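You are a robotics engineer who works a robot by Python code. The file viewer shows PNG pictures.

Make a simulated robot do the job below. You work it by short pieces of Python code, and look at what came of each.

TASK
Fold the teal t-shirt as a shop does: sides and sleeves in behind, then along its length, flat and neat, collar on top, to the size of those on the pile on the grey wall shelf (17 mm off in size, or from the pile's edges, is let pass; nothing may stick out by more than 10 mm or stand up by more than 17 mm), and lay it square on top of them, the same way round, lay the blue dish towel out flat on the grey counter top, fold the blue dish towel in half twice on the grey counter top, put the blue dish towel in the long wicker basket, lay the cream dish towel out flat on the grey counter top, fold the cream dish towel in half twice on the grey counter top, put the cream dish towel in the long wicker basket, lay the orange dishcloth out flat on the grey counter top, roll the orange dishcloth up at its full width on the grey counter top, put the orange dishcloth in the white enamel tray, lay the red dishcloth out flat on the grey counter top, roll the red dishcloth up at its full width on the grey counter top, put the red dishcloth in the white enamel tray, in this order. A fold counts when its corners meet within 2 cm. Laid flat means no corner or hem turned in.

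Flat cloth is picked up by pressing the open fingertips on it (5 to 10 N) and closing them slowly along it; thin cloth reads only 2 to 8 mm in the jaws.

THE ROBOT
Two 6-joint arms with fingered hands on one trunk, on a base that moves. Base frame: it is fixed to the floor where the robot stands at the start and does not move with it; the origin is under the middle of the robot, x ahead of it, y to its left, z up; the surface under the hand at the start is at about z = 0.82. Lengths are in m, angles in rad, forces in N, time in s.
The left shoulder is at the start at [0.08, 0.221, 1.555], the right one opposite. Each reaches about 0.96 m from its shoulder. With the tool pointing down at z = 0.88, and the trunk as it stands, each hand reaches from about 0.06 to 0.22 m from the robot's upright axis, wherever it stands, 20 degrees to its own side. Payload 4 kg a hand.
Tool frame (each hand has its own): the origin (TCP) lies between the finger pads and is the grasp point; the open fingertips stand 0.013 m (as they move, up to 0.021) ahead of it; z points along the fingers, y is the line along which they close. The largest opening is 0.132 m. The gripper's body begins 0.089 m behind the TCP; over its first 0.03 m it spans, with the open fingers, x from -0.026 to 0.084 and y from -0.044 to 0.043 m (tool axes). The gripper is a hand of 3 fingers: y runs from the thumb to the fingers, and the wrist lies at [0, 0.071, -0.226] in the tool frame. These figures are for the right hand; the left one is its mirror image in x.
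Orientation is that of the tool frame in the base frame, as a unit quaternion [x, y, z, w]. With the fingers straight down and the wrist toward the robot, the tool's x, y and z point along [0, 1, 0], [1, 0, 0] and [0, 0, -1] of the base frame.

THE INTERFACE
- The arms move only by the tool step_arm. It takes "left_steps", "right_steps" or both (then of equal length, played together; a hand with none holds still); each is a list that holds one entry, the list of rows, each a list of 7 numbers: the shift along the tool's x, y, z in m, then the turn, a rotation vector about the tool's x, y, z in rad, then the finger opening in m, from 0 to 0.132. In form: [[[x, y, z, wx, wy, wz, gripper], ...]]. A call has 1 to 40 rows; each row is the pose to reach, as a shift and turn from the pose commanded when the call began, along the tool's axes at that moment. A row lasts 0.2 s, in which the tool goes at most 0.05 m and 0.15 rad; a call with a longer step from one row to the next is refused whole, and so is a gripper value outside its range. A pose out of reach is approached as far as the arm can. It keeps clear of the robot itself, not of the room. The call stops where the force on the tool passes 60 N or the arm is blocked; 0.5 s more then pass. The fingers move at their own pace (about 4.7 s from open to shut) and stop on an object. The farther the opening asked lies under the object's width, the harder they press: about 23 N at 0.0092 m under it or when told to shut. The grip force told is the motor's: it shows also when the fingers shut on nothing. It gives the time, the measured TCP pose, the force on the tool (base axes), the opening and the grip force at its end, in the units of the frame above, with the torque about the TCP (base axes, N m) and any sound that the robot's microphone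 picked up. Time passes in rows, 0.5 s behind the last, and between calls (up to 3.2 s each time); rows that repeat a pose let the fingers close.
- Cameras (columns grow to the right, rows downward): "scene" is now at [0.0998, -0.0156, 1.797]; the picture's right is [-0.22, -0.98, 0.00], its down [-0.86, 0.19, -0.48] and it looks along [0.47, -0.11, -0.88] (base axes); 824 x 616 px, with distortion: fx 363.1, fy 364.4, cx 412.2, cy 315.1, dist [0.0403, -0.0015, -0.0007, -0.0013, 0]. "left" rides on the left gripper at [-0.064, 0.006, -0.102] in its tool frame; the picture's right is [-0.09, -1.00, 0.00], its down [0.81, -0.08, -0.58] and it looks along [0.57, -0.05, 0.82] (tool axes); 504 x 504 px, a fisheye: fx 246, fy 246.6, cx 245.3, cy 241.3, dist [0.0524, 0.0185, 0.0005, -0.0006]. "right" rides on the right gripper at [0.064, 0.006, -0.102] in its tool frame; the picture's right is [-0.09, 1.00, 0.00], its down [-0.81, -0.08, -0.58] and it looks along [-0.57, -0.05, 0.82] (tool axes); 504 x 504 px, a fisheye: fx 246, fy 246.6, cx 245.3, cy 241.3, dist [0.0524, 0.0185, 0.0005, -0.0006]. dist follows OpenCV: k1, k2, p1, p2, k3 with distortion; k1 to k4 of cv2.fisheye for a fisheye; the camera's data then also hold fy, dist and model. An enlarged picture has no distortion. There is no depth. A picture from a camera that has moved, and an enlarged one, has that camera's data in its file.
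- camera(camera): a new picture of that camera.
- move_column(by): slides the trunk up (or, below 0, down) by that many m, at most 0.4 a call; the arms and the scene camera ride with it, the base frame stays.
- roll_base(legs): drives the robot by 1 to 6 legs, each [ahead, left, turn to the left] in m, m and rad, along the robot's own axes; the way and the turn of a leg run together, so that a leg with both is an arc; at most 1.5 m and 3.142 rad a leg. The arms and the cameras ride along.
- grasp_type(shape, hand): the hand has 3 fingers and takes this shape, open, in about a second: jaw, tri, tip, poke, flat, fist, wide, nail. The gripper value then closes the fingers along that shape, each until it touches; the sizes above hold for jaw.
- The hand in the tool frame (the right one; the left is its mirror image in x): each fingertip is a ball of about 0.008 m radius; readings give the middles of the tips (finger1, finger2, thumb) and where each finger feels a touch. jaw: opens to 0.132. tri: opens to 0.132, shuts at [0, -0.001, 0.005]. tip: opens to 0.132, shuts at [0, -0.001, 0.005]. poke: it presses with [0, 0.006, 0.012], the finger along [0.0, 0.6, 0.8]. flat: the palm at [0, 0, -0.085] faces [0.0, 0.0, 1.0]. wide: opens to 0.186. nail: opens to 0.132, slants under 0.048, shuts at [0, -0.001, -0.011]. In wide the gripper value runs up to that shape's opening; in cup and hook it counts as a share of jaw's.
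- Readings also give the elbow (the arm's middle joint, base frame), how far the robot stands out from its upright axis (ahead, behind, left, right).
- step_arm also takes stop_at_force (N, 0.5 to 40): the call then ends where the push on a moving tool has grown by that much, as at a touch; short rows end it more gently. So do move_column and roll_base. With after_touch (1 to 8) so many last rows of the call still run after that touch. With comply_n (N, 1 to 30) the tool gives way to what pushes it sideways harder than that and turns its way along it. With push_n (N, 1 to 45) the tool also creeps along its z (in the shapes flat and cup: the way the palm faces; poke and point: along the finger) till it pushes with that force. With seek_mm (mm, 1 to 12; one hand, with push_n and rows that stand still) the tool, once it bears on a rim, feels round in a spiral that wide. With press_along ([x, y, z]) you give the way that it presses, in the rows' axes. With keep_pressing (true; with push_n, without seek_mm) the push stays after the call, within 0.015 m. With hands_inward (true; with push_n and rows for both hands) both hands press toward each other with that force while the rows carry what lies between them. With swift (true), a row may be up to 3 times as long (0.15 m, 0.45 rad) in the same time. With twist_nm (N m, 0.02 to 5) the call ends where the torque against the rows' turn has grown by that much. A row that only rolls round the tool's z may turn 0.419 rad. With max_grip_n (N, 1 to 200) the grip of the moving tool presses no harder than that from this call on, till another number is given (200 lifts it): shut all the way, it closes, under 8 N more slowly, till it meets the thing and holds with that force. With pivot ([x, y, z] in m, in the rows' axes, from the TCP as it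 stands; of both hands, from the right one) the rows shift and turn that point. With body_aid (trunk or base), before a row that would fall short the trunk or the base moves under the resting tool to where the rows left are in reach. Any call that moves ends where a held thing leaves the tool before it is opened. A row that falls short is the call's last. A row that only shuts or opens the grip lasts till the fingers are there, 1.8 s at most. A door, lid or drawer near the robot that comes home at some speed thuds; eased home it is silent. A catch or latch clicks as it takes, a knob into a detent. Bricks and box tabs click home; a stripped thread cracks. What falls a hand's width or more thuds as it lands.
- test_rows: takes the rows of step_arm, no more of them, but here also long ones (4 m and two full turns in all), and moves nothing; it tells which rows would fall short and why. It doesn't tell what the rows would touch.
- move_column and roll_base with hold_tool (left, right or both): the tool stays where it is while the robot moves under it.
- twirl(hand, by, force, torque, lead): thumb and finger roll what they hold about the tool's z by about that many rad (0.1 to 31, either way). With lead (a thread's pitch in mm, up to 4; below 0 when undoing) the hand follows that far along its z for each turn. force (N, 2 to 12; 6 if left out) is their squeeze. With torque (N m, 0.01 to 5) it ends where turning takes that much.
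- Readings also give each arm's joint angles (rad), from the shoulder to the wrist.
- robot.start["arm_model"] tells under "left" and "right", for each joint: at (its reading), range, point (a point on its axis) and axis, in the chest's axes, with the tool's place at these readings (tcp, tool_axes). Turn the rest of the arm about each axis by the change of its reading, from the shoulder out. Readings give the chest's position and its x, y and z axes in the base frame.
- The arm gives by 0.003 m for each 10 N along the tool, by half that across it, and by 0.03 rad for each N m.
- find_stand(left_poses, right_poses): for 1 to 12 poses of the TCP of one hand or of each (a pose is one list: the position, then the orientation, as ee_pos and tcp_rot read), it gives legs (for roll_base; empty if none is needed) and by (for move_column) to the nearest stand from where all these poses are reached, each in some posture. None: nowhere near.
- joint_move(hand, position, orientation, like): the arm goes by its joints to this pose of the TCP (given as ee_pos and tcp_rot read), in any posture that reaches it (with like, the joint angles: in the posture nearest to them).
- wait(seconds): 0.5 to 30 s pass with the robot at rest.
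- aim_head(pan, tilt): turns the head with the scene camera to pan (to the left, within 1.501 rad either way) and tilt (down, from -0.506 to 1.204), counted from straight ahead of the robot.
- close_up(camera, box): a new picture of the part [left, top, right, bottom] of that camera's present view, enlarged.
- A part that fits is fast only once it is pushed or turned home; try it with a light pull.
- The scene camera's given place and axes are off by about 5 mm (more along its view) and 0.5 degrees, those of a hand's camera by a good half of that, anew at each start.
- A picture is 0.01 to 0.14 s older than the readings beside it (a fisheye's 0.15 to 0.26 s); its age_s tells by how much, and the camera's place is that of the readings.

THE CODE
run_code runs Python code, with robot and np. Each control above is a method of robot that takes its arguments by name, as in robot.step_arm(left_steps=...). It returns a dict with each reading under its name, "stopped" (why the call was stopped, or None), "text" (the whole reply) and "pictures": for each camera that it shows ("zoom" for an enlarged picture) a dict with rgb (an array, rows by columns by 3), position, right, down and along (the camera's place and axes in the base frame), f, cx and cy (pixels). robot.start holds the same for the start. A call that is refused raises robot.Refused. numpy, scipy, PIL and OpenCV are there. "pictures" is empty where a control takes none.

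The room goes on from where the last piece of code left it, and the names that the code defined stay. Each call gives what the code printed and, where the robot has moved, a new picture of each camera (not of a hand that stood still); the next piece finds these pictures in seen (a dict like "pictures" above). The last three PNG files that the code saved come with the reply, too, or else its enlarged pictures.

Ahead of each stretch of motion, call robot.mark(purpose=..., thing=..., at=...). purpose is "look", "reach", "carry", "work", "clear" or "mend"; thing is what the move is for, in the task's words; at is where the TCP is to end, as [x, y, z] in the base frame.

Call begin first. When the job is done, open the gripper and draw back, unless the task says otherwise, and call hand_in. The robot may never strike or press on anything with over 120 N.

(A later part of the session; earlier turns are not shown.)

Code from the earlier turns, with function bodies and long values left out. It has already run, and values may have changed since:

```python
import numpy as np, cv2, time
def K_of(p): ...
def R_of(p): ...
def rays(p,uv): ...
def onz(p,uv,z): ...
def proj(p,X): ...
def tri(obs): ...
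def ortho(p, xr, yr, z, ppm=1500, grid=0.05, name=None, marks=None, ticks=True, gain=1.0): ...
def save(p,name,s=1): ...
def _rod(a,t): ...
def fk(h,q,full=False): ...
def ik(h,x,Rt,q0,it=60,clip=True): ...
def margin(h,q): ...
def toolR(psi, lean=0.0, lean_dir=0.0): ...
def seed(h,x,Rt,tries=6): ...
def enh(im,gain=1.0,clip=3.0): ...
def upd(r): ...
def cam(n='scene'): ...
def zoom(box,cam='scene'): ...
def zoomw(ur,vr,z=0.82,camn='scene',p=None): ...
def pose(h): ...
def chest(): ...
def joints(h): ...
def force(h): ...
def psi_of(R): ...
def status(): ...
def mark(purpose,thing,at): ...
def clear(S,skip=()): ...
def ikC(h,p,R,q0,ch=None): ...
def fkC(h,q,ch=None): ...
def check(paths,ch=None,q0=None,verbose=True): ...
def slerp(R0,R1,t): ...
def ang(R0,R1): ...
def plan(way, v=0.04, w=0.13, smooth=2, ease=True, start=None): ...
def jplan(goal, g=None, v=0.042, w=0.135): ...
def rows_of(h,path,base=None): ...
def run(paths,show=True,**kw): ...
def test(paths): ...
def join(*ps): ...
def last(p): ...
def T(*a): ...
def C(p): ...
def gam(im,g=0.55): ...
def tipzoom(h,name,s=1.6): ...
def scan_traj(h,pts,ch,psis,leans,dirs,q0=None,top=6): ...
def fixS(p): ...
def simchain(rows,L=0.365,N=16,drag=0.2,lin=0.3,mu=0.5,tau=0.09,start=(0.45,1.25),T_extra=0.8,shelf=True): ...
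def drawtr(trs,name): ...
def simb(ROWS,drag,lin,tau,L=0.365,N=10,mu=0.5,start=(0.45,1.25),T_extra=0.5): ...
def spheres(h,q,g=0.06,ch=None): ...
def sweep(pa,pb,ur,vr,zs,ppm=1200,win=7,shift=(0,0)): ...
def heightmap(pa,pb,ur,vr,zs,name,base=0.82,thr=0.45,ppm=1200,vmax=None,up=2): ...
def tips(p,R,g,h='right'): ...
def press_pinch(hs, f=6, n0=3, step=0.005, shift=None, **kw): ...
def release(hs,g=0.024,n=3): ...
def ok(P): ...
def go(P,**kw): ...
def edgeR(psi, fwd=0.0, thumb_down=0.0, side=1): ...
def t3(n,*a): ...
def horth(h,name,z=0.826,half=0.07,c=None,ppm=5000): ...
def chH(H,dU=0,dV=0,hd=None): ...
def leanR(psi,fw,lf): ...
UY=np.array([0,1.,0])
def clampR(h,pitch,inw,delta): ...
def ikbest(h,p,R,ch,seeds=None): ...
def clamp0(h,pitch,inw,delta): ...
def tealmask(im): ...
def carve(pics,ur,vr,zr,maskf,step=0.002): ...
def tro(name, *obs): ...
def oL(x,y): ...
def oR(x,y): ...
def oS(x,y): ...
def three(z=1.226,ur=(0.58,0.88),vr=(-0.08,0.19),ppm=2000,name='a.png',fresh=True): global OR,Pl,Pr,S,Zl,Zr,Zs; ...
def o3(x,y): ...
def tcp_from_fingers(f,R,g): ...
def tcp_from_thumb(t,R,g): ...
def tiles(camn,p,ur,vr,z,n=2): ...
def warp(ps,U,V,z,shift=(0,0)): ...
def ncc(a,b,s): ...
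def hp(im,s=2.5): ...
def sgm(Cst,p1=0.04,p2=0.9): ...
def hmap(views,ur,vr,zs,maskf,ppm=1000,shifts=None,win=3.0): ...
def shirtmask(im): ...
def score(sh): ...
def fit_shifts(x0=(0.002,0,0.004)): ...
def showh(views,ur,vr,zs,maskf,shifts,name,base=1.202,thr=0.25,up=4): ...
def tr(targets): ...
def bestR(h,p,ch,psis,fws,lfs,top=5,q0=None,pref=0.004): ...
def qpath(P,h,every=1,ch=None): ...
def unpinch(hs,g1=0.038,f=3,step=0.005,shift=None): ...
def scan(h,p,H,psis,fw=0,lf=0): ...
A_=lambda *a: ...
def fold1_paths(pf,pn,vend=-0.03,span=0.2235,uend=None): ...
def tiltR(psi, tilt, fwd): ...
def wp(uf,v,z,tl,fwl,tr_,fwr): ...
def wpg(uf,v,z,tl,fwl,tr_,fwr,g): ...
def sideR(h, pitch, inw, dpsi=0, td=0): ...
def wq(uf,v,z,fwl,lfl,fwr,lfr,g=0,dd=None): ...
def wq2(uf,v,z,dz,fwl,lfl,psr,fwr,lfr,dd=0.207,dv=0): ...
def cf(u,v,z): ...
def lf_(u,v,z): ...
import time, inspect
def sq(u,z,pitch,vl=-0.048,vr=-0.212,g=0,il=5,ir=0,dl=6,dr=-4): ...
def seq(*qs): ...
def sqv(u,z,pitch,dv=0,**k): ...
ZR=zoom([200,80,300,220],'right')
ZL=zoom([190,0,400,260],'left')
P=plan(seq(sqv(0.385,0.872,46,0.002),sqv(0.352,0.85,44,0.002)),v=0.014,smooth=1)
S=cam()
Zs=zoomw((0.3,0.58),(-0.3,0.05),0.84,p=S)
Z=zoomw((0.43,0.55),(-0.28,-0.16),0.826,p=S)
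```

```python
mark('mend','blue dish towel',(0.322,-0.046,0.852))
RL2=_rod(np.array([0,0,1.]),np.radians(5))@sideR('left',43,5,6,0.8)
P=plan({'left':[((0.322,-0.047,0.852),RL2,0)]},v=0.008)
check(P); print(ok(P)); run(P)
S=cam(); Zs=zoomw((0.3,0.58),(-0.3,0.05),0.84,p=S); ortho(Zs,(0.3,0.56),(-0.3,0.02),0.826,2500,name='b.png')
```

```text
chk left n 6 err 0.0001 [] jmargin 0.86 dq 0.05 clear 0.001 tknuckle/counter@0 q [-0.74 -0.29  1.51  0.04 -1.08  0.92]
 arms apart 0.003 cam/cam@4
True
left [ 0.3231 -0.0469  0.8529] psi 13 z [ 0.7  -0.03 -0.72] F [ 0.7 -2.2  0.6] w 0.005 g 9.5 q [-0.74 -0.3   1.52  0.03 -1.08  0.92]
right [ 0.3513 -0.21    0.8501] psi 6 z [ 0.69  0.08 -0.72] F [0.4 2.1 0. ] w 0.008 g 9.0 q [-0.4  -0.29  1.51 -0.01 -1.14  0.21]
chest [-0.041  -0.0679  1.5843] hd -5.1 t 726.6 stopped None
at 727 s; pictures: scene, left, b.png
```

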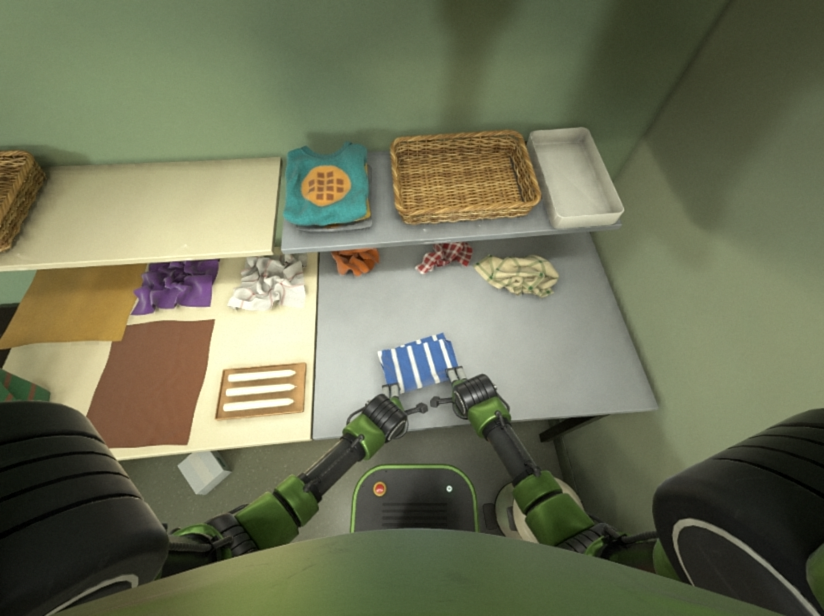

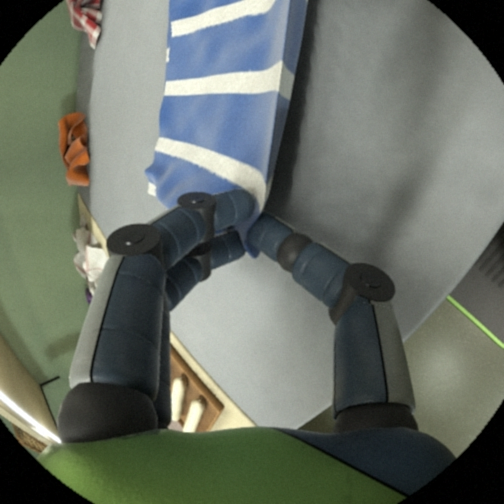

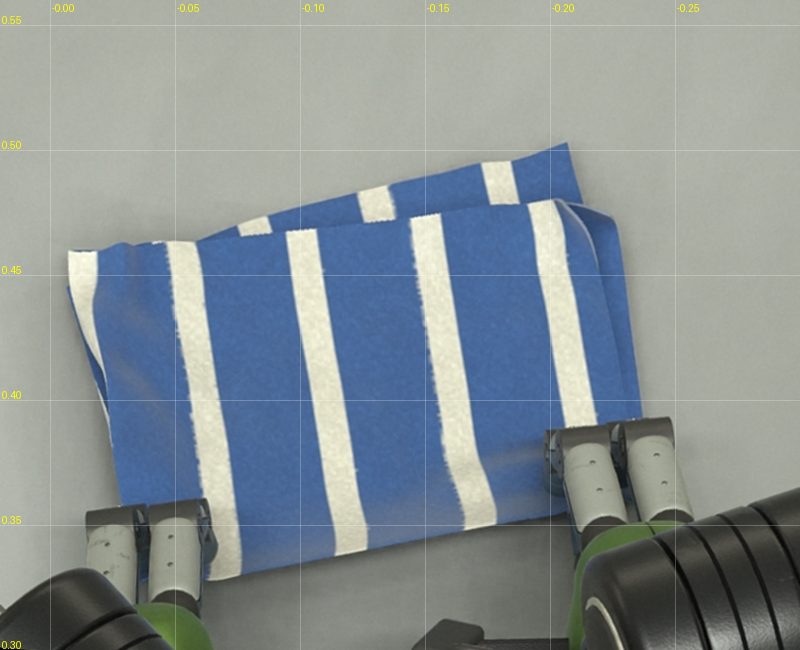

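```python
def fwdR(h,pitch,yaw=0,roll=0):
    # jaws close horizontally, camera on top; tool pitched forward, yawed toward the middle (yaw>0), rolled about its own z
    s=1 if h=='left' else -1
    R=_rod(UY,np.radians(-pitch))@toolR(s*90)
    R=R@_rod(np.array([0,0,1.]),np.radians(s*roll))
    return _rod(np.array([0,0,1.]),np.radians(-s*yaw))@R
def tryp(h,p,R,ch=None,q0=None,tag=''):
    q0=joints(h) if q0 is None else q0
    r=ikC(h,np.array(p,float),R,q0,ch)
    q=r[0]; print(tag,h,np.round(p,3),'err',np.round(r[1:],4) if len(r)>1 else '', 'm',round(float(margin(h,q)),2),np.round(q,2)); return q
print(robot.start['arm_model']['right'])
for z in (0.95,1.0,1.1):
  for pitch in (45,70,90):
    for yaw in (0,40,75):
        tryp('right',(0.45,-0.10,z),fwdR('right',pitch,yaw),tag=f'p{pitch} y{yaw}')
```

```text
{'at': [0.30892, 0.6552, 0.0, 0.69761, -0.21904, -2.0169, -0.33563], 'range': [[-1.8675, 1.8675], [-1.15192, 2.16421], [0.0, 0.0], [0.03491, 2.56563], [-2.86234, 2.86234], [-2.00713, 2.00713], [-3.00197, 3.00197]], 'point': [[0.0758, -0.22, 0.104], [0.0761, -0.2201, 0.0004], [0.1416, -0.2409, -0.0886], [0.3231, -0.2988, -0.2731], [0.4172, -0.3288, -0.3336], [0.6337, -0.3979, -0.3833], [0.5888, -0.398, -0.4371]], 'axis': [[0.0025, -0.0005, -1.0], [-0.3041, -0.9526, -0.0003], [0.0, 0.0, 0.0], [-0.3041, -0.9526, -0.0003], [0.9306, -0.297, -0.2138], [-0.2526, -0.9441, 0.212], [-0.6405, -0.0011, -0.768]], 'slides': [False, False, False, False, False, False, False], 'tcp': [0.5637, -0.3982, -0.6092], 'tool_axes': [[-0.0004, 1.0, -0.0011], [1.0, 0.0005, 0.003], [0.003, -0.0011, -1.0]]}
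p45 y0 right [ 0.45 -0.1   0.95] err [0.] m 0.98 [-0.51 -0.18  0.    1.56  0.75 -0.57  1.23]
p45 y40 right [ 0.45 -0.1   0.95] err [0.0001] m 0.62 [-0.19 -0.02  0.    1.41  1.02 -1.38  0.47]
p45 y75 right [ 0.45 -0.1   0.95] err [0.] m 0.14 [-0.14  0.28  0.    1.02  0.84 -1.87  0.02]
p70 y0 right [ 0.45 -0.1   0.95] err [0.] m 0.61 [-0.6  -0.2   0.    1.32  2.25 -0.28 -0.53]
p70 y40 right [ 0.45 -0.1   0.95] err [0.0001] m 0.69 [-0.1  -0.04  0.    1.16  1.39 -1.32 -0.17]
p70 y75 right [ 0.45 -0.1   0.95] err [0.] m 0.21 [-0.02  0.46  0.    0.45  1.02 -1.8  -0.56]
p90 y0 right [ 0.45 -0.1   0.95] err [0.0134] m 0.0 [-0.62 -0.06  0.    0.89  2.86 -0.75 -1.39]
p90 y40 right [ 0.45 -0.1   0.95] err [0.] m 0.55 [-0.07  0.15  0.    0.63  1.68 -1.46 -0.8 ]
p90 y75 right [ 0.45 -0.1   0.95] err [0.0631] m 0.0 [ 0.01  0.6   0.    0.03  1.09 -1.88 -1.02]
p45 y0 right [ 0.45 -0.1   1.  ] err [0.] m 0.83 [-0.51 -0.21  0.    1.74  0.62 -0.68  1.38]
p45 y40 right [ 0.45 -0.1   1.  ] err [0.] m 0.54 [-0.19 -0.05  0.    1.59  1.   -1.46  0.6 ]
p45 y75 right [ 0.45 -0.1   1.  ] err [0.] m 0.03 [-0.14  0.24  0.    1.24  0.89 -1.98  0.16]
p70 y0 right [ 0.45 -0.1   1.  ] err [0.] m 0.89 [-0.6  -0.27  0.    1.54  1.68 -0.22  0.06]
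p70 y40 right [ 0.45 -0.1   1.  ] err [0.] m 0.65 [-0.1  -0.1   0.    1.39  1.35 -1.35 -0.  ]
p70 y75 right [ 0.45 -0.1   1.  ] err [0.] m 0.07 [-0.02  0.29  0.    0.91  1.1  -1.94 -0.3 ]
p90 y0 right [ 0.45 -0.1   1.  ] err [0.] m 0.03 [-0.62 -0.18  0.    1.21  2.83 -0.56 -1.31]
p90 y40 right [ 0.45 -0.1   1.  ] err [0.] m 0.57 [-0.07 -0.01  0.    1.04  1.65 -1.44 -0.55]
p90 y75 right [ 0.45 -0.1   1.  ] err [0.0205] m 0.0 [ 0.01  0.63  0.    0.03  1.13 -1.89 -0.98]
p45 y0 right [ 0.45 -0.1   1.1 ] err [0.] m 0.53 [-0.51 -0.21  0.    2.03  0.47 -0.93  1.59]
p45 y40 right [ 0.45 -0.1   1.1 ] err [0.] m 0.38 [-0.19 -0.05  0.    1.88  0.99 -1.62  0.85]
p45 y75 right [ 0.45 -0.1   1.1 ] err [0.0571] m 0.0 [-0.13  0.22  0.    1.56  1.02 -2.01  0.44]
p70 y0 right [ 0.45 -0.1   1.1 ] err [0.] m 0.67 [-0.6  -0.34  0.    1.9   0.7  -0.34  1.07]
p70 y40 right [ 0.45 -0.1   1.1 ] err [0.] m 0.58 [-0.1  -0.17  0.    1.76  1.3  -1.43  0.29]
p70 y75 right [ 0.45 -0.1   1.1 ] err [0.0263] m 0.0 [-0.02  0.19  0.    1.36  1.25 -2.01  0.05]
p90 y0 right [ 0.45 -0.1   1.1 ] err [0.] m 0.34 [-0.62 -0.32  0.    1.65  2.52 -0.29 -0.97]
p90 y40 right [ 0.45 -0.1   1.1 ] err [0.] m 0.59 [-0.07 -0.15  0.    1.51  1.6  -1.42 -0.21]
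p90 y75 right [ 0.45 -0.1   1.1 ] err [0.0281] m 0.0 [ 0.01  0.24  0.    1.05  1.41 -2.01 -0.32]
at 727 s; pictures: none, as the robot has not moved
```

```python
mark('mend','blue dish towel',(0.42,-0.04,1.27))
Rr=sideR('right',42,4,-4,0)
Pa=plan({'left':[((0.33,-0.047,0.885),RL2,0),((0.34,-0.047,0.90),RL2,0)],'right':[((0.35,-0.211,0.88),Rr,0.012),((0.345,-0.214,0.893),Rr,0.04)]},v=[0.01,0.003])
Pb=plan({'left':[((0.37,-0.04,0.96),sideR('left',45,5,12),0),((0.41,-0.04,1.12),sideR('left',58,5,12),0),((0.42,-0.04,1.27),sideR('left',70,5,12),0)],
         'right':[((0.305,-0.245,0.93),edgeR(-25,40),0.05),((0.32,-0.25,0.98),fwdR('right',55,30,25),0.05),((0.34,-0.22,1.0),fwdR('right',70,40),0.05)]},v=0.035,start=last(Pa))
P=join(Pa,Pb); check(P); print(ok(P),len(Pa['left']),len(Pb['left']))
print([round(q[2],3) for q in P['right']])
```

```text
chk left n 31 err 0.0001 [] jmargin 0.04 dq 0.08 clear 0.008 tknuckle/counter@0 q [-0.61 -0.22  2.52 -0.17 -1.77  0.68]
 chk right n 31 err 0.0083 [20] jmargin 0.00 dq 0.11 clear 0.004 tknuckle/counter@0 q [ 0.42 -0.31  1.57  1.2  -1.83 -0.17]
 arms apart 0.003 cam/cam@4
right hand would fall short: row 21 (row 21: joint 5 at its end (1 is at the shoulder); short by 0.003 m and 0.017 rad; another posture of the arm reaches the last pose; with body_aid the robot looks for a place from which the rows are in reach)
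left fingertips at the last pose, as now bent (base frame): [[0.423, 0.076, 1.277], [0.417, 0.098, 1.273], [0.414, 0.082, 1.262]]
right fingertips at the last pose, as now bent (base frame): [[0.402, -0.108, 1.01], [0.397, -0.115, 0.987], [0.384, -0.104,
False 12 19
[0.001, 0.003, 0.007, 0.01, 0.014, 0.018, 0.023, 0.027, 0.032, 0.036, 0.039, 0.04, 0.04, 0.041, 0.043, 0.044, 0.045, 0.046, 0.048, 0.049, 0.05, 0.05, 0.05, 0.05, 0.05, 0.05, 0.05, 0.05, 0.05, 0.05, 0.05]
at 727 s; pictures: scene
```

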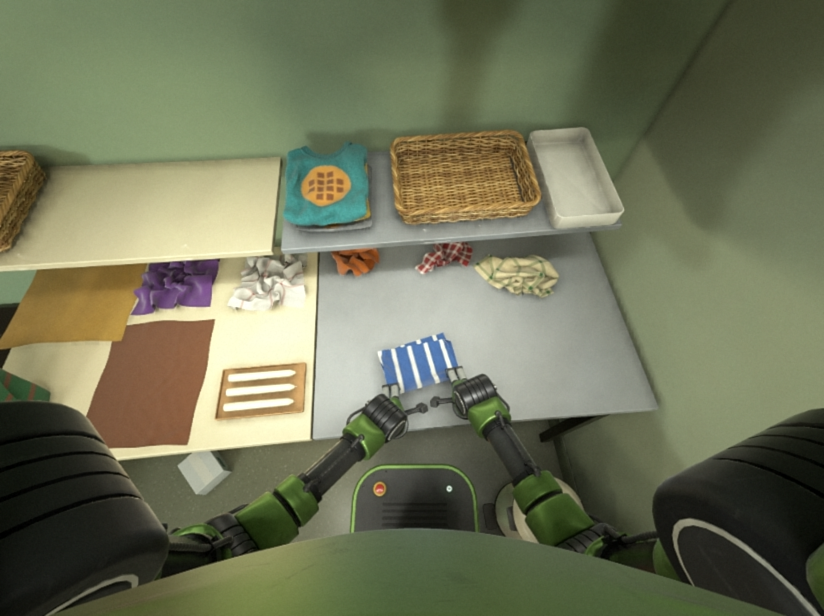

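```python
Pb=plan({'left':[((0.38,-0.04,0.96),sideR('left',45,5,12),0),((0.44,-0.04,1.12),sideR('left',58,5,12),0),((0.47,-0.04,1.27),sideR('left',72,5,12),0)],
         'right':[((0.31,-0.245,0.925),edgeR(-25,42),0.05),((0.34,-0.24,0.97),fwdR('right',55,15,25),0.05),((0.37,-0.19,0.99),fwdR('right',66,25),0.05)]},v=0.035,start=last(Pa))
P=join(Pa,Pb); check(P)
if ok(P):
    run(P)
    S=cam(); Zs=zoomw((0.3,0.6),(-0.2,0.1),1.05,p=S); save(Zs['rgb'],'a.png')
```

```text
chk left n 32 err 0.0001 [] jmargin 0.14 dq 0.07 clear 0.008 tknuckle/counter@0 q [-0.51 -0.13  2.42 -0.13 -1.71  0.59]
 chk right n 32 err 0.0005 [] jmargin 0.00 dq 0.15 clear 0.004 tknuckle/counter@0 q [ 0.14 -0.4   1.65  1.31 -1.33  0.02]
 arms apart 0.003 cam/cam@4
left [ 0.471  -0.0405  1.2692] psi 32 z [ 0.95 -0.09 -0.31] F [-0.2 -0.3  0.1] w 0.005 g 9.1 q [-0.51 -0.13  2.43 -0.13 -1.72  0.59]
right [ 0.3706 -0.1898  0.99  ] psi -65 z [ 0.83  0.38 -0.41] F [0.3 0.  0.2] w 0.0486 g 0.0 q [ 0.14 -0.4   1.66  1.31 -1.33  0.03]
chest [-0.0408 -0.0681  1.5843] hd -5.1 t 733.7 stopped None
at 734 s; pictures: scene, right, left, a.png
```

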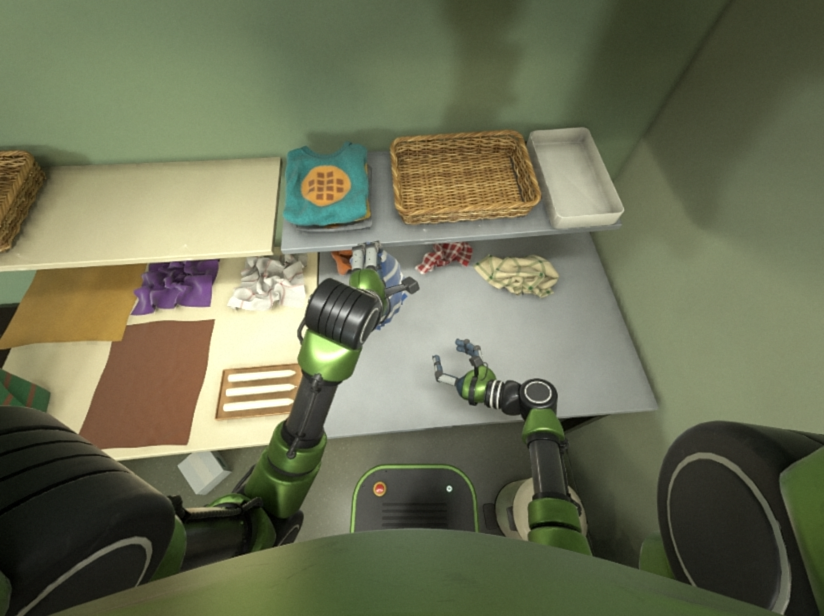

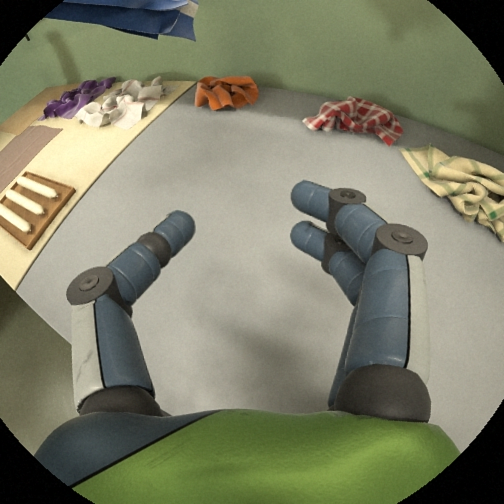

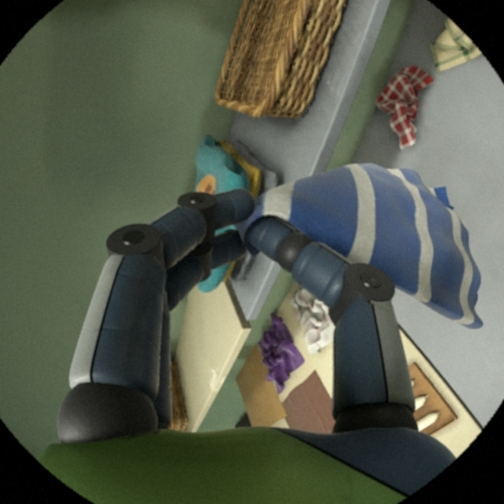

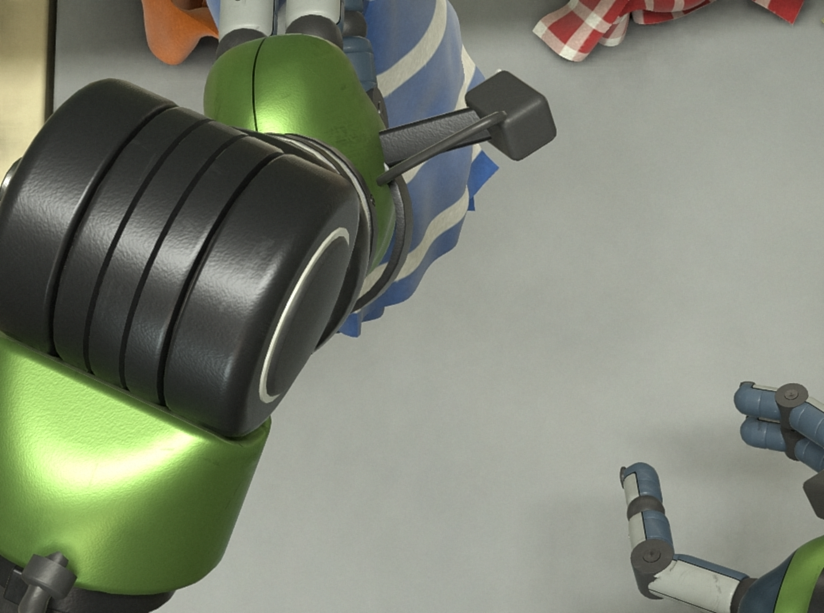

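```python
Rp=cam('right'); ZR=zoom([20,0,230,70],'right'); save(ZR['rgb'],'a.png')
ZL=zoom([330,130,504,350],'left'); save(ZL['rgb'],'b.png')
Zs=zoomw((0.35,0.55),(-0.16,0.04),1.05,p=S); save(Zs['rgb'],'c.png')
```

```text
at 735 s; pictures: a.png, b.png, c.png
```

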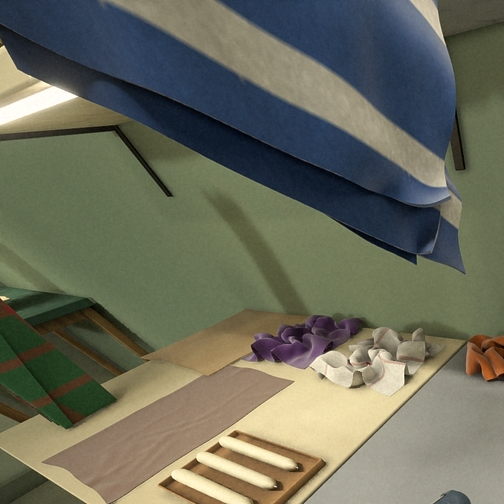

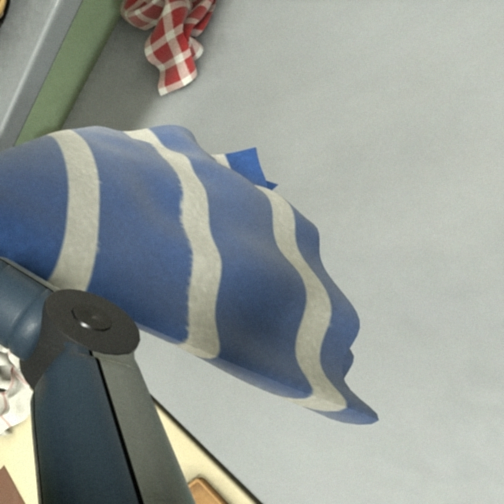

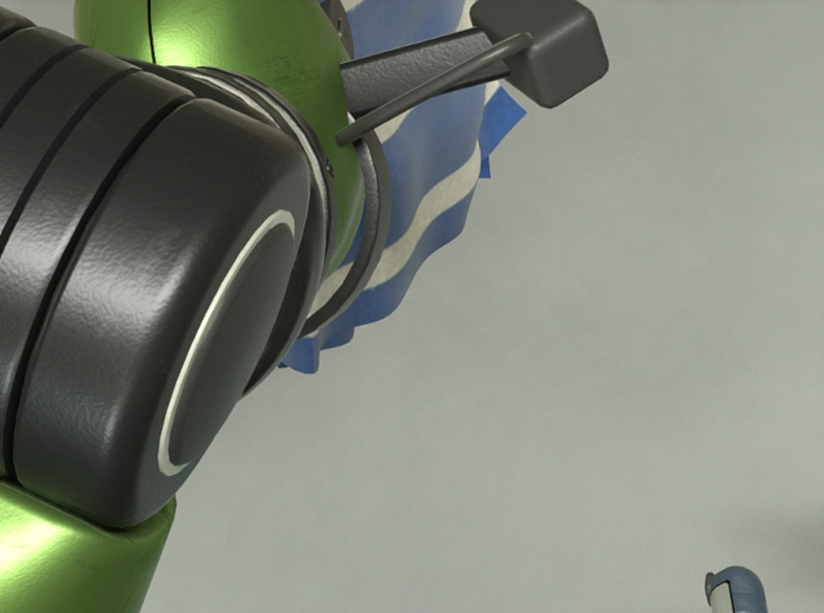

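```python
t3('A rs',(ZR,(465,272),1),(Zs,(526,112),1)); t3('A rl',(ZR,(465,272),1),(ZL,(257,148),1))
for uv in [(416,263),(435,250),(447,200)]:
    t3(f'{uv} s',(ZR,uv,1),(Zs,(490,178),1)); t3(f'{uv} l',(ZR,uv,1),(ZL,(277,185),1))
t3('mid',(ZR,(10,78),1),(ZL,(377,420),1))
Z2=zoom([150,0,210,55],'right'); save(enh(Z2['rgb']) if False else np.clip(Z2['rgb'].astype(float)*1.8,0,255).astype(np.uint8),'a.png')
```

```text
A rs [ 0.5105 -0.1012  1.0396] 0.0072
A rl [ 0.5018 -0.1034  1.04  ] 0.0039
(416, 263) s [ 0.48   -0.088   1.0512] 0.0069
(416, 263) l [ 0.4765 -0.0886  1.0503] 0.0047
(435, 250) s [ 0.4854 -0.0923  1.0518] 0.0003
(435, 250) l [ 0.4808 -0.0933  1.052 ] 0.0018
(447, 200) s [ 0.484  -0.0989  1.066 ] 0.0086
(447, 200) l [ 0.48   -0.0998  1.0671] 0.0098
mid [ 0.3875 -0.0344  1.1063] 0.001
at 735 s; pictures: a.png
```

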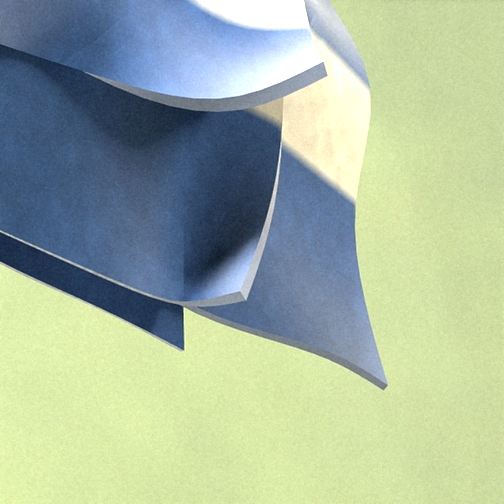

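```python
UZ=np.array([0,0,1.])
def Rz(d): return _rod(UZ,np.radians(d))
pL,RL0=pose('left'); offA=np.array([0.505,-0.102,1.04])-pL
res=[]
for dy in (-50,-65,-80):
  for V in (-0.05,-0.15):
    for z in (1.17,1.22):
      for pit in (60,72):
        R=Rz(dy)@sideR('left',pit,5,12); p=np.array([0.48,V,z])
        q,e=ikC('left',p,R,joints('left'))[:2]
        a=p+Rz(dy)@offA
        out=[]
        for hd in (45,60,70):
            q2,e2=ikC('right',a+[0,0,0.015],fwdR('right',75,hd),joints('right'))[:2]; out.append(round(float(margin('right',q2)),2) if e2<0.002 else None)
        print(dy,V,z,pit,'L',round(float(margin('left',q)),2) if e<0.002 else None,np.round(q,2),'A',np.round(a,3),out)
```

```text
-50 -0.05 1.17 60 L 0.09 [-0.06 -0.01  0.    2.08  0.41 -1.92 -0.48] A [ 0.455 -0.116  0.941] [0.53, 0.29, 0.21]
-50 -0.05 1.17 72 L 0.32 [ 0.01 -0.1   0.    2.07  0.54 -1.69 -0.6 ] A [ 0.455 -0.116  0.941] [0.53, 0.29, 0.21]
-50 -0.05 1.22 60 L None [-0.06  0.06  0.    2.17  0.44 -2.01 -0.42] A [ 0.455 -0.116  0.991] [0.49, 0.22, 0.09]
-50 -0.05 1.22 72 L 0.19 [ 0.01 -0.05  0.    2.17  0.55 -1.82 -0.52] A [ 0.455 -0.116  0.991] [0.49, 0.22, 0.09]
-50 -0.15 1.17 60 L 0.18 [-0.32  0.06  0.    2.    0.35 -1.82 -0.26] A [ 0.455 -0.216  0.941] [0.29, 0.13, None]
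-50 -0.15 1.17 72 L 0.45 [-0.28 -0.04  0.    2.01  0.44 -1.56 -0.37] A [ 0.455 -0.216  0.941] [0.29, 0.13, None]
-50 -0.15 1.22 60 L 0.05 [-0.32  0.12  0.    2.09  0.36 -1.96 -0.21] A [ 0.455 -0.216  0.991] [0.23, 0.02, None]
-50 -0.15 1.22 72 L 0.31 [-0.28  0.    0.    2.11  0.44 -1.69 -0.3 ] A [ 0.455 -0.216  0.991] [0.23, 0.02, None]
-65 -0.05 1.17 60 L None [-0.01  0.09  0.    1.97  0.45 -2.01 -0.76] A [ 0.439 -0.107  0.941] [0.55, 0.3, 0.19]
-65 -0.05 1.17 72 L 0.17 [ 0.07  0.02  0.    1.94  0.61 -1.84 -0.86] A [ 0.439 -0.107  0.941] [0.55, 0.3, 0.19]
-65 -0.05 1.22 60 L None [-0.    0.15  0.    2.06  0.49 -2.01 -0.69] A [ 0.439 -0.107  0.991] [0.52, 0.24, 0.09]
-65 -0.05 1.22 72 L 0.05 [ 0.07  0.06  0.    2.04  0.64 -1.96 -0.77] A [ 0.439 -0.107  0.991] [0.52, 0.24, 0.09]
-65 -0.15 1.17 60 L 0.09 [-0.25  0.14  0.    1.9   0.42 -1.92 -0.56] A [ 0.439 -0.207  0.941] [0.29, 0.11, 0.1]
-65 -0.15 1.17 72 L 0.3 [-0.19  0.06  0.    1.9   0.56 -1.7  -0.66] A [ 0.439 -0.207  0.941] [0.29, 0.11, 0.1]
-65 -0.15 1.22 60 L None [-0.25  0.2   0.    1.99  0.44 -2.01 -0.49] A [ 0.439 -0.207  0.991] [0.24, 0.02, None]
-65 -0.15 1.22 72 L 0.18 [-0.19  0.1   0.    2.    0.57 -1.83 -0.58] A [ 0.439 -0.207  0.991] [0.24, 0.02, None]
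-80 -0.05 1.17 60 L None [ 0.01  0.19  0.    1.84  0.45 -2.01 -1.03] A [ 0.425 -0.094  0.941] [0.58, 0.32, 0.2]
-80 -0.05 1.17 72 L 0.03 [ 0.09  0.15  0.    1.79  0.64 -1.97 -1.1 ] A [ 0.425 -0.094  0.941] [0.58, 0.32, 0.2]
-80 -0.05 1.22 60 L None [ 0.02  0.25  0.    1.93  0.5  -2.01 -0.95] A [ 0.425 -0.094  0.991] [0.55, 0.26, 0.11]
-80 -0.05 1.22 72 L None [ 0.09  0.19  0.    1.89  0.68 -2.01 -1.  ] A [ 0.425 -0.094  0.991] [0.55, 0.26, 0.11]
-80 -0.15 1.17 60 L 0.01 [-0.21  0.24  0.    1.77  0.44 -2.   -0.84] A [ 0.425 -0.194  0.941] [0.31, 0.12, 0.05]
-80 -0.15 1.17 72 L 0.17 [-0.14  0.18  0.    1.75  0.62 -1.84 -0.92] A [ 0.425 -0.194  0.941] [0.31, 0.12, 0.05]
-80 -0.15 1.22 60 L None [-0.21  0.29  0.    1.86  0.48 -2.01 -0.77] A [ 0.425 -0.194  0.991] [0.26, 0.03, None]
-80 -0.15 1.22 72 L 0.06 [-0.14  0.22  0.    1.84  0.64 -1.95 -0.83] A [ 0.425 -0.194  0.991] [0.26, 0.03, None]
at 735 s; pictures: none, as the robot has not moved
```

```python
RLt=Rz(-65)@sideR('left',78,5,12)
mark('reach','blue dish towel',(0.39,-0.205,0.995))
P=plan({'left':[((0.48,-0.08,1.19),RLt,0)],'right':[((0.39,-0.21,0.995),fwdR('right',73,52),0.04)]},v=0.03,w=0.1)
go(P)
S=cam(); Zs=zoomw((0.35,0.55),(-0.25,-0.03),0.98,p=S); save(Zs['rgb'],'a.png')
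```

```text
chk left n 14 err 0.0000 [] jmargin 0.15 dq 0.13 clear 0.087 palm/shelf@13 q [ 0.02  0.    1.95  0.69 -1.75 -0.83]
 chk right n 14 err 0.0001 [] jmargin 0.09 dq 0.06 clear 0.159 fknuckle/counter@3 q [ 0.32 -0.07  1.31  1.18 -1.92 -0.26]
 arms apart 0.217 tknuckle/cam@2
left [ 0.4805 -0.0798  1.1901] psi -22 z [ 0.34 -0.92 -0.21] F [-0.3 -1.4 -0.3] w 0.0048 g 9.2 q [ 0.02 -0.01  1.98  0.68 -1.75 -0.82]
right [ 0.3905 -0.2101  0.9949] psi -38 z [ 0.59  0.75 -0.29] F [2.  1.1 2.2] w 0.0395 g 0.1 q [ 0.32 -0.08  1.32  1.19 -1.92 -0.26]
chest [-0.0395 -0.0681  1.5843] hd -5.1 t 738.7 stopped None
at 739 s; pictures: scene, right, left, a.png
```

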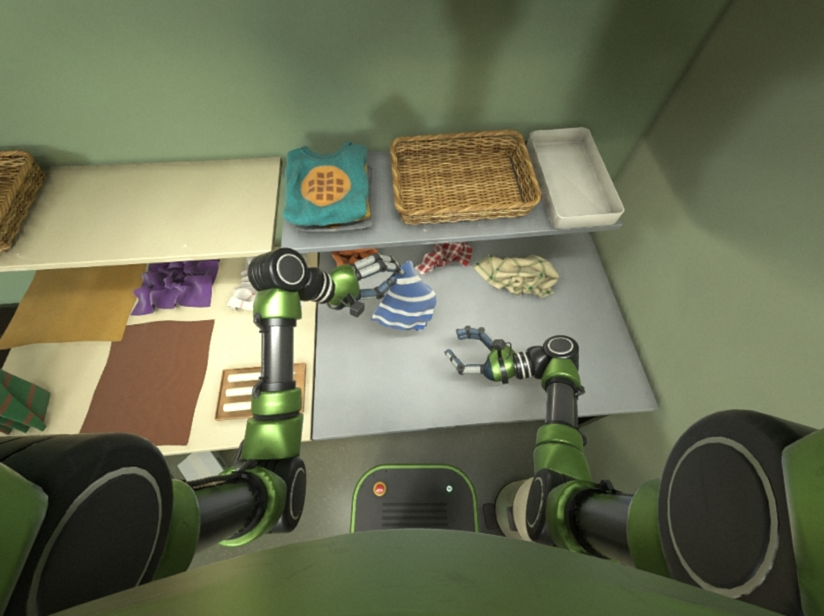

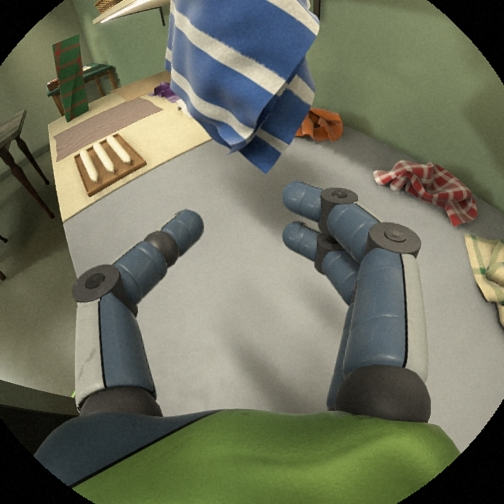

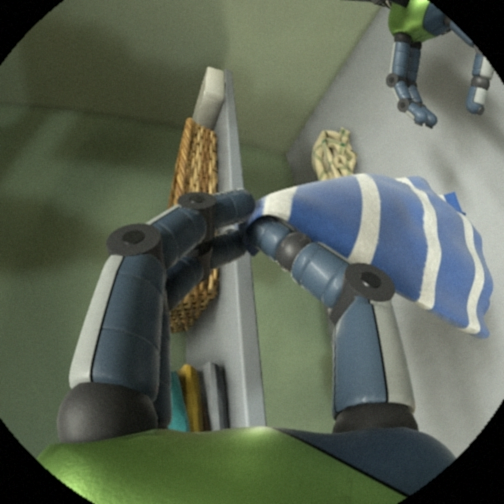

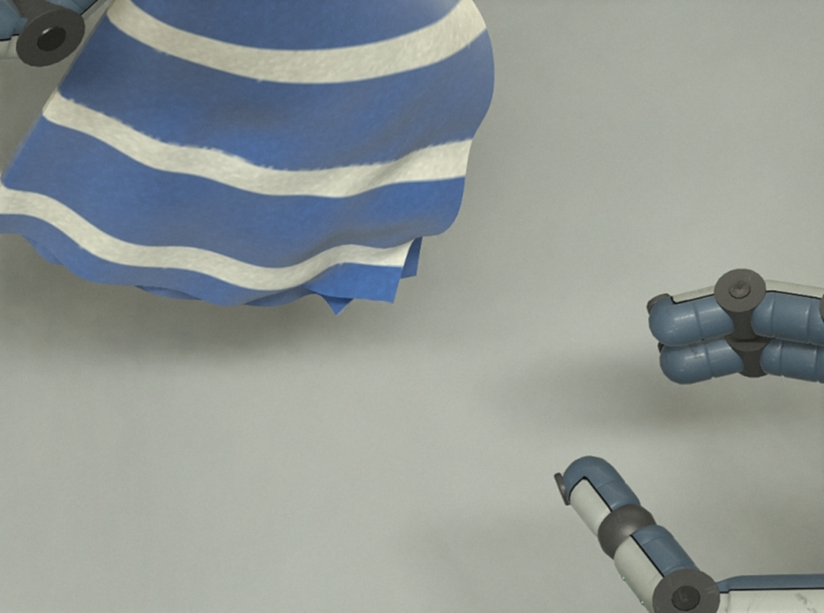

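```python
ZR=zoom([200,70,330,190],'right'); save(np.clip(ZR['rgb'].astype(float)*1.5,0,255).astype(np.uint8),'a.png')
ZL=zoom([400,160,500,260],'left'); save(ZL['rgb'],'b.png')
Zs2=zoomw((0.41,0.48),(-0.16,-0.08),0.97,p=S); save(np.clip(Zs2['rgb'].astype(float)*1.3,0,255).astype(np.uint8),'c.png')
```

```text
at 739 s; pictures: a.png, b.png, c.png
```

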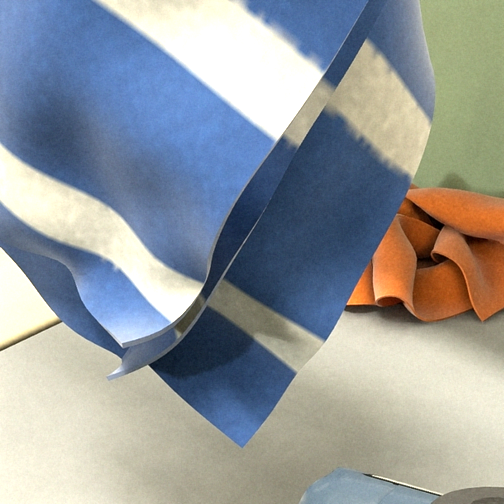

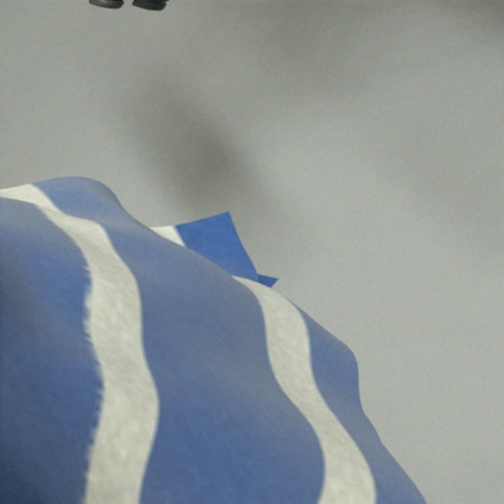

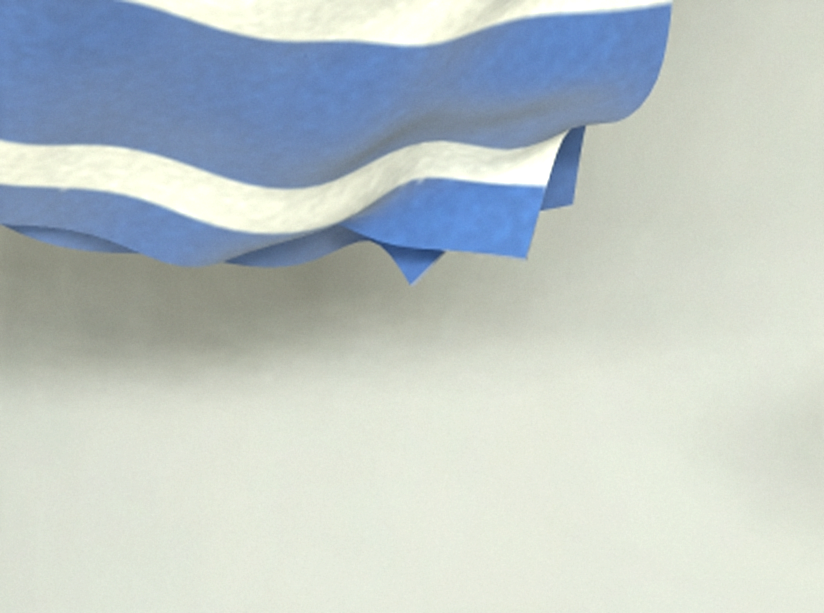

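```python
A=t3('A rs',(ZR,(243,447),1),(Zs2,(573,205),1)); A2=t3('A rl',(ZR,(243,447),1),(ZL,(229,212),1))
t3('stripe lo',(ZR,(297,373),1),(ZL,(185,245),1)); t3('stripe lo2',(ZR,(297,373),1),(ZL,(173,226),1))
t3('FT',(ZR,(123,346),1),(Zs2,(527,258),1)); t3('FB',(ZR,(107,378),1),(Zs2,(411,285),1)); t3('FB l',(ZR,(107,378),1),(ZL,(278,279),1))
print(A,A2)
```

```text
A rs [ 0.4633 -0.1483  0.9576] 0.002
A rl [ 0.4497 -0.1512  0.9606] 0.0071
stripe lo [ 0.4653 -0.1481  0.9695] 0.0116
stripe lo2 [ 0.4622 -0.1531  0.9738] 0.01
FT [ 0.4383 -0.1373  0.9922] 0.002
FB [ 0.4436 -0.1196  0.9743] 0.0019
FB l [ 0.4435 -0.1157  0.9711] 0.0005
None None
at 739 s; pictures: none, as the robot has not moved
```

```python
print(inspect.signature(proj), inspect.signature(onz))
A=np.array([0.4633,-0.1483,0.9576])
def rayC(pic,uv):
    a=onz(pic,uv[0],uv[1],0.9) ; b=onz(pic,uv[0],uv[1],0.95); a=np.array(a); b=np.array(b)
    d=(a-b)/np.linalg.norm(a-b); return b,d
try:
    print(onz(ZR,243,447,0.9576))
except Exception as e: print(e)
```

```text
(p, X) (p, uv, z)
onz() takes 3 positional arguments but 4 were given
at 739 s; pictures: none, as the robot has not moved
```

```python
def rayC(pic,uv):
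    a=np.array(onz(pic,uv,0.80)); b=np.array(onz(pic,uv,0.95))
    d=(a-b)/np.linalg.norm(a-b); return b,d
def atdist(pic,uv,X,r):
    o,d=rayC(pic,uv); t=(X-o)@d; c=o+t*d; h=np.linalg.norm(c-X)
    if h>r: return [c]
    s=np.sqrt(r*r-h*h); return [c-s*d,c+s*d]
for uv,r in [((297,373),0.024),((325,341),0.036),((413,177),0.074)]:
    for X in atdist(ZR,uv,A,r): print(uv,np.round(X,4),np.round(proj(Zs2,X)))
# short edge: intersect the right-camera ray with the plane through the scene edge
def edge3(picA,uvA,picB,uv1,uv2):
    o1,d1=rayC(picB,uv1); o2,d2=rayC(picB,uv2); n=np.cross(d1,d2); o,d=rayC(picA,uvA); return o+d*((o1-o)@n)/(d@n)
e1=edge3(ZR,(297,373),Zs2,(573,205),(585,125)); e2=edge3(ZR,(185,400),Zs2,(573,205),(540,211))
print(e1,e2); n=np.cross(e1-A,e2-A); print(n/np.linalg.norm(n), np.degrees(np.arccos((e1-A)@(e2-A)/np.linalg.norm(e1-A)/np.linalg.norm(e2-A))))
print(np.round(proj(ZL,A)),np.round(proj(ZL,np.array([0.4383,-0.1373,0.9922]))))
```

```text
(297, 373) [ 0.4694 -0.1582  0.9786] [630. 122.]
(297, 373) [ 0.4855 -0.1428  0.9648] [524.  80.]
(325, 341) [ 0.4707 -0.165   0.9886] [674.  84.]
(325, 341) [ 0.497  -0.1416  0.9684] [511.  10.]
(413, 177) [ 0.4744 -0.1796  1.0237] [775. -45.]
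(413, 177) [ 0.5235 -0.143   1.0003] [ 507. -224.]
[ 0.4758 -0.1521  0.9731] [ 0.4615 -0.125   0.9604]
[-0.788  -0.1345  0.6009] 98.20727158911373
[165. 251.] [211. 201.]
at 739 s; pictures: none, as the robot has not moved
```

```python
Rg=fwdR('right',76,58,-20); G=np.array([0.472,-0.138,0.972]); zc=Rg[:,2]
print(Rg[:,1])
P=plan({'right':[(G-0.05*zc+[0.004,-0.004,-0.004],Rg,0.032),(G-0.005*zc,Rg,0.032)]},v=[0.02,0.012])
go(P)
ZR=zoom([160,100,340,280],'right'); save(np.clip(ZR['rgb'].astype(float)*1.3,0,255).astype(np.uint8),'a.png')
S=cam(); Zs2=zoomw((0.41,0.51),(-0.19,-0.08),0.97,p=S); save(np.clip(Zs2['rgb'].astype(float)*1.3,0,255).astype(np.uint8),'c.png')
```

```text
[ 0.7531 -0.5681 -0.3319]
 chk right n 10 err 0.0000 [] jmargin 0.09 dq 0.15 clear 0.117 fknuckle/counter@9 q [ 0.1   0.28  0.66  1.43 -1.81 -0.22]
 arms apart 0.152 tknuckle/tknuckle@9
left [ 0.4802 -0.0796  1.1902] psi -22 z [ 0.34 -0.92 -0.21] F [-0.2 -1.2 -0.4] w 0.0048 g 9.1 q [ 0.02 -0.01  1.98  0.68 -1.75 -0.82]
right [ 0.4696 -0.1414  0.9727] psi -37 z [ 0.51  0.82 -0.24] F [2.8 0.7 3.2] w 0.0323 g 0.0 q [ 0.09  0.27  0.69  1.43 -1.81 -0.21]
chest [-0.0391 -0.068   1.5843] hd -5.1 t 741.3 stopped None
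at 741 s; pictures: scene, right, a.png, c.png
```

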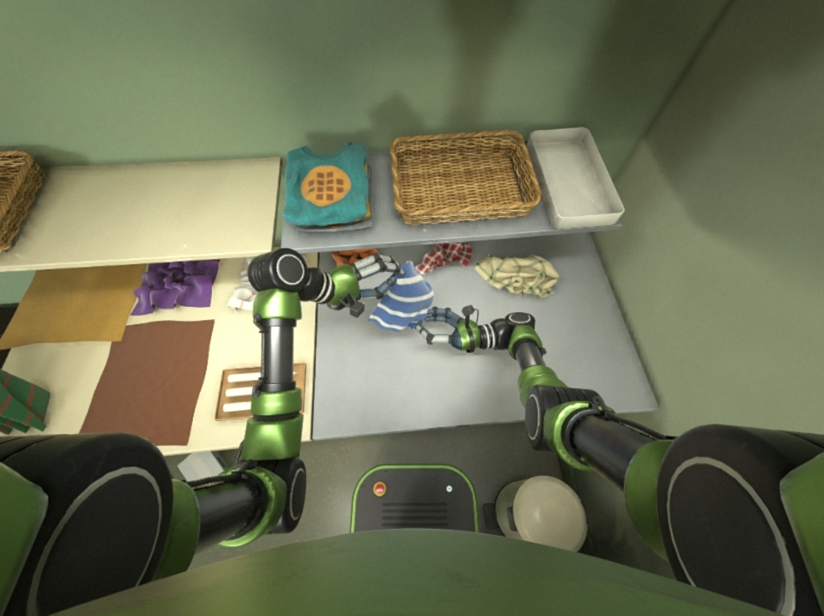

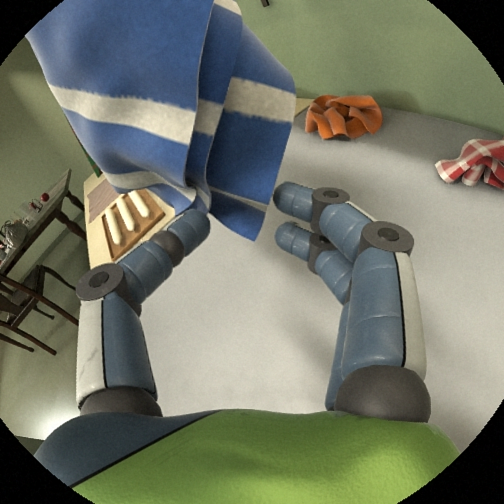

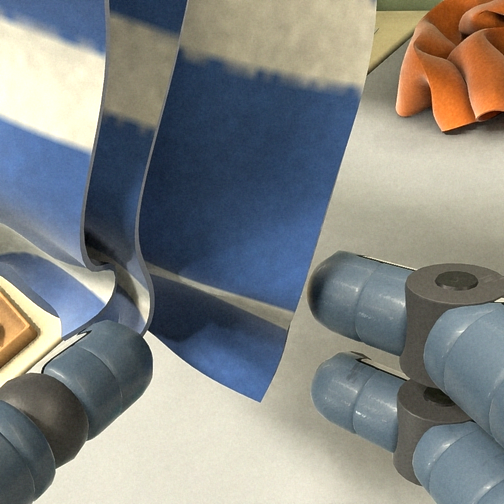

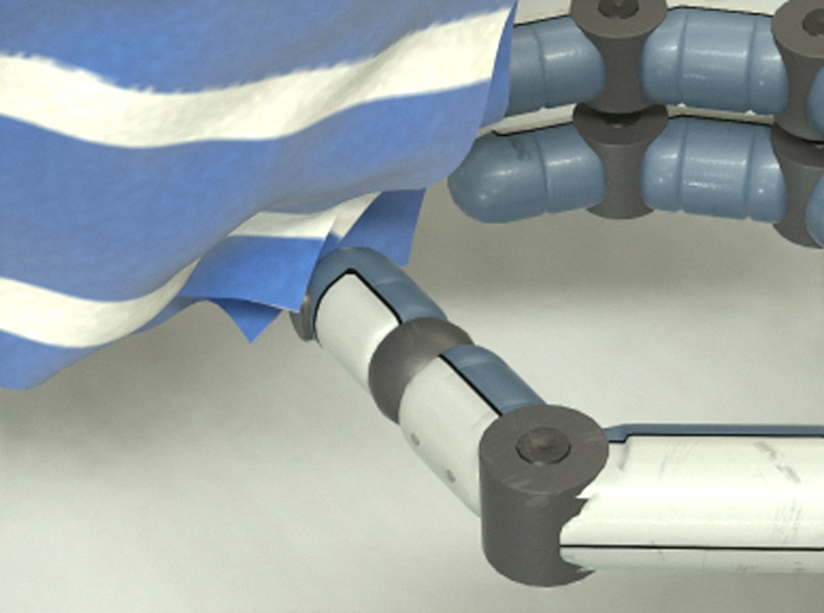

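```python
def tri2(pa,ua,pb,ub):
    o1,d1=rayC(pa,ua); o2,d2=rayC(pb,ub)
    t=np.linalg.lstsq(np.stack([d1,-d2],1),o2-o1,rcond=None)[0]; a=o1+t[0]*d1; b=o2+t[1]*d2
    return 0.7*a+0.3*b, np.linalg.norm(a-b)
p,R=pose('right')
def show(n,X): print(n,np.round(X[0],4),'res',round(X[1],4),'tool',np.round(R.T@(X[0]-p),4))
show('A',tri2(ZR,(262,401),Zs2,(410,264)))
show('FT',tri2(ZR,(62,336),Zs2,(300,311)))
show('FBstripe',tri2(ZR,(152,300),Zs2,(345,240)))
for r,uv in [(0.024,(290,330)),(0.074,(360,95))]:
    for X in atdist(ZR,uv,tri2(ZR,(262,401),Zs2,(410,264))[0],r): print(r,np.round(R.T@(X-p),4),np.round(proj(Zs2,X)))
```

```text
A [ 0.4712 -0.1375  0.9566] res 0.0017 tool [-0.014   0.0043  0.0079]
FT [ 0.4488 -0.1168  0.99  ] res 0.0012 tool [ 0.0076 -0.0353  0.0054]
FBstripe [ 0.4656 -0.125   0.9866] res 0.0031 tool [ 0.0113 -0.0169  0.0081]
0.024 [ 0.0076  0.0107 -0.0005] [472. 163.]
0.024 [-0.0092  0.0122  0.03  ] [318. 184.]
0.074 [ 0.051   0.019  -0.0243] [621. -37.]
0.074 [0.0389 0.032  0.0517] [ 251. -143.]
at 741 s; pictures: none, as the robot has not moved
```

```python
g=0.03
P=plan({'right':[(tcp_from_thumb((0.457,-0.146,0.974),Rg,g),Rg,g),(tcp_from_thumb((0.465,-0.147,0.974),Rg,g),Rg,g),(tcp_from_thumb((0.465,-0.131,0.976),Rg,g),Rg,g)]},v=0.006,smooth=1)
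go(P)
ZR=zoom([160,100,340,280],'right'); save(np.clip(ZR['rgb'].astype(float)*1.3,0,255).astype(np.uint8),'a.png')
S=cam(); Zs2=zoomw((0.41,0.51),(-0.19,-0.08),0.97,p=S); save(np.clip(Zs2['rgb'].astype(float)*1.3,0,255).astype(np.uint8),'c.png')
```

```text
chk right n 9 err 0.0000 [] jmargin 0.17 dq 0.05 clear 0.111 fknuckle/counter@4 q [ 0.11  0.37  0.5   1.41 -1.81 -0.29]
 arms apart 0.154 tknuckle/tknuckle@0
left [ 0.4804 -0.0796  1.1901] psi -22 z [ 0.34 -0.92 -0.21] F [-0.3 -1.3 -0.4] w 0.0048 g 9.0 q [ 0.02 -0.01  1.98  0.68 -1.75 -0.82]
right [ 0.48   -0.1481  0.9693] psi -37 z [ 0.51  0.82 -0.24] F [1.8 0.8 2.7] w 0.0307 g 0.1 q [ 0.11  0.34  0.56  1.41 -1.81 -0.26]
chest [-0.0388 -0.068   1.5843] hd -5.1 t 744.1 stopped None
at 744 s; pictures: scene, right, a.png, c.png
```

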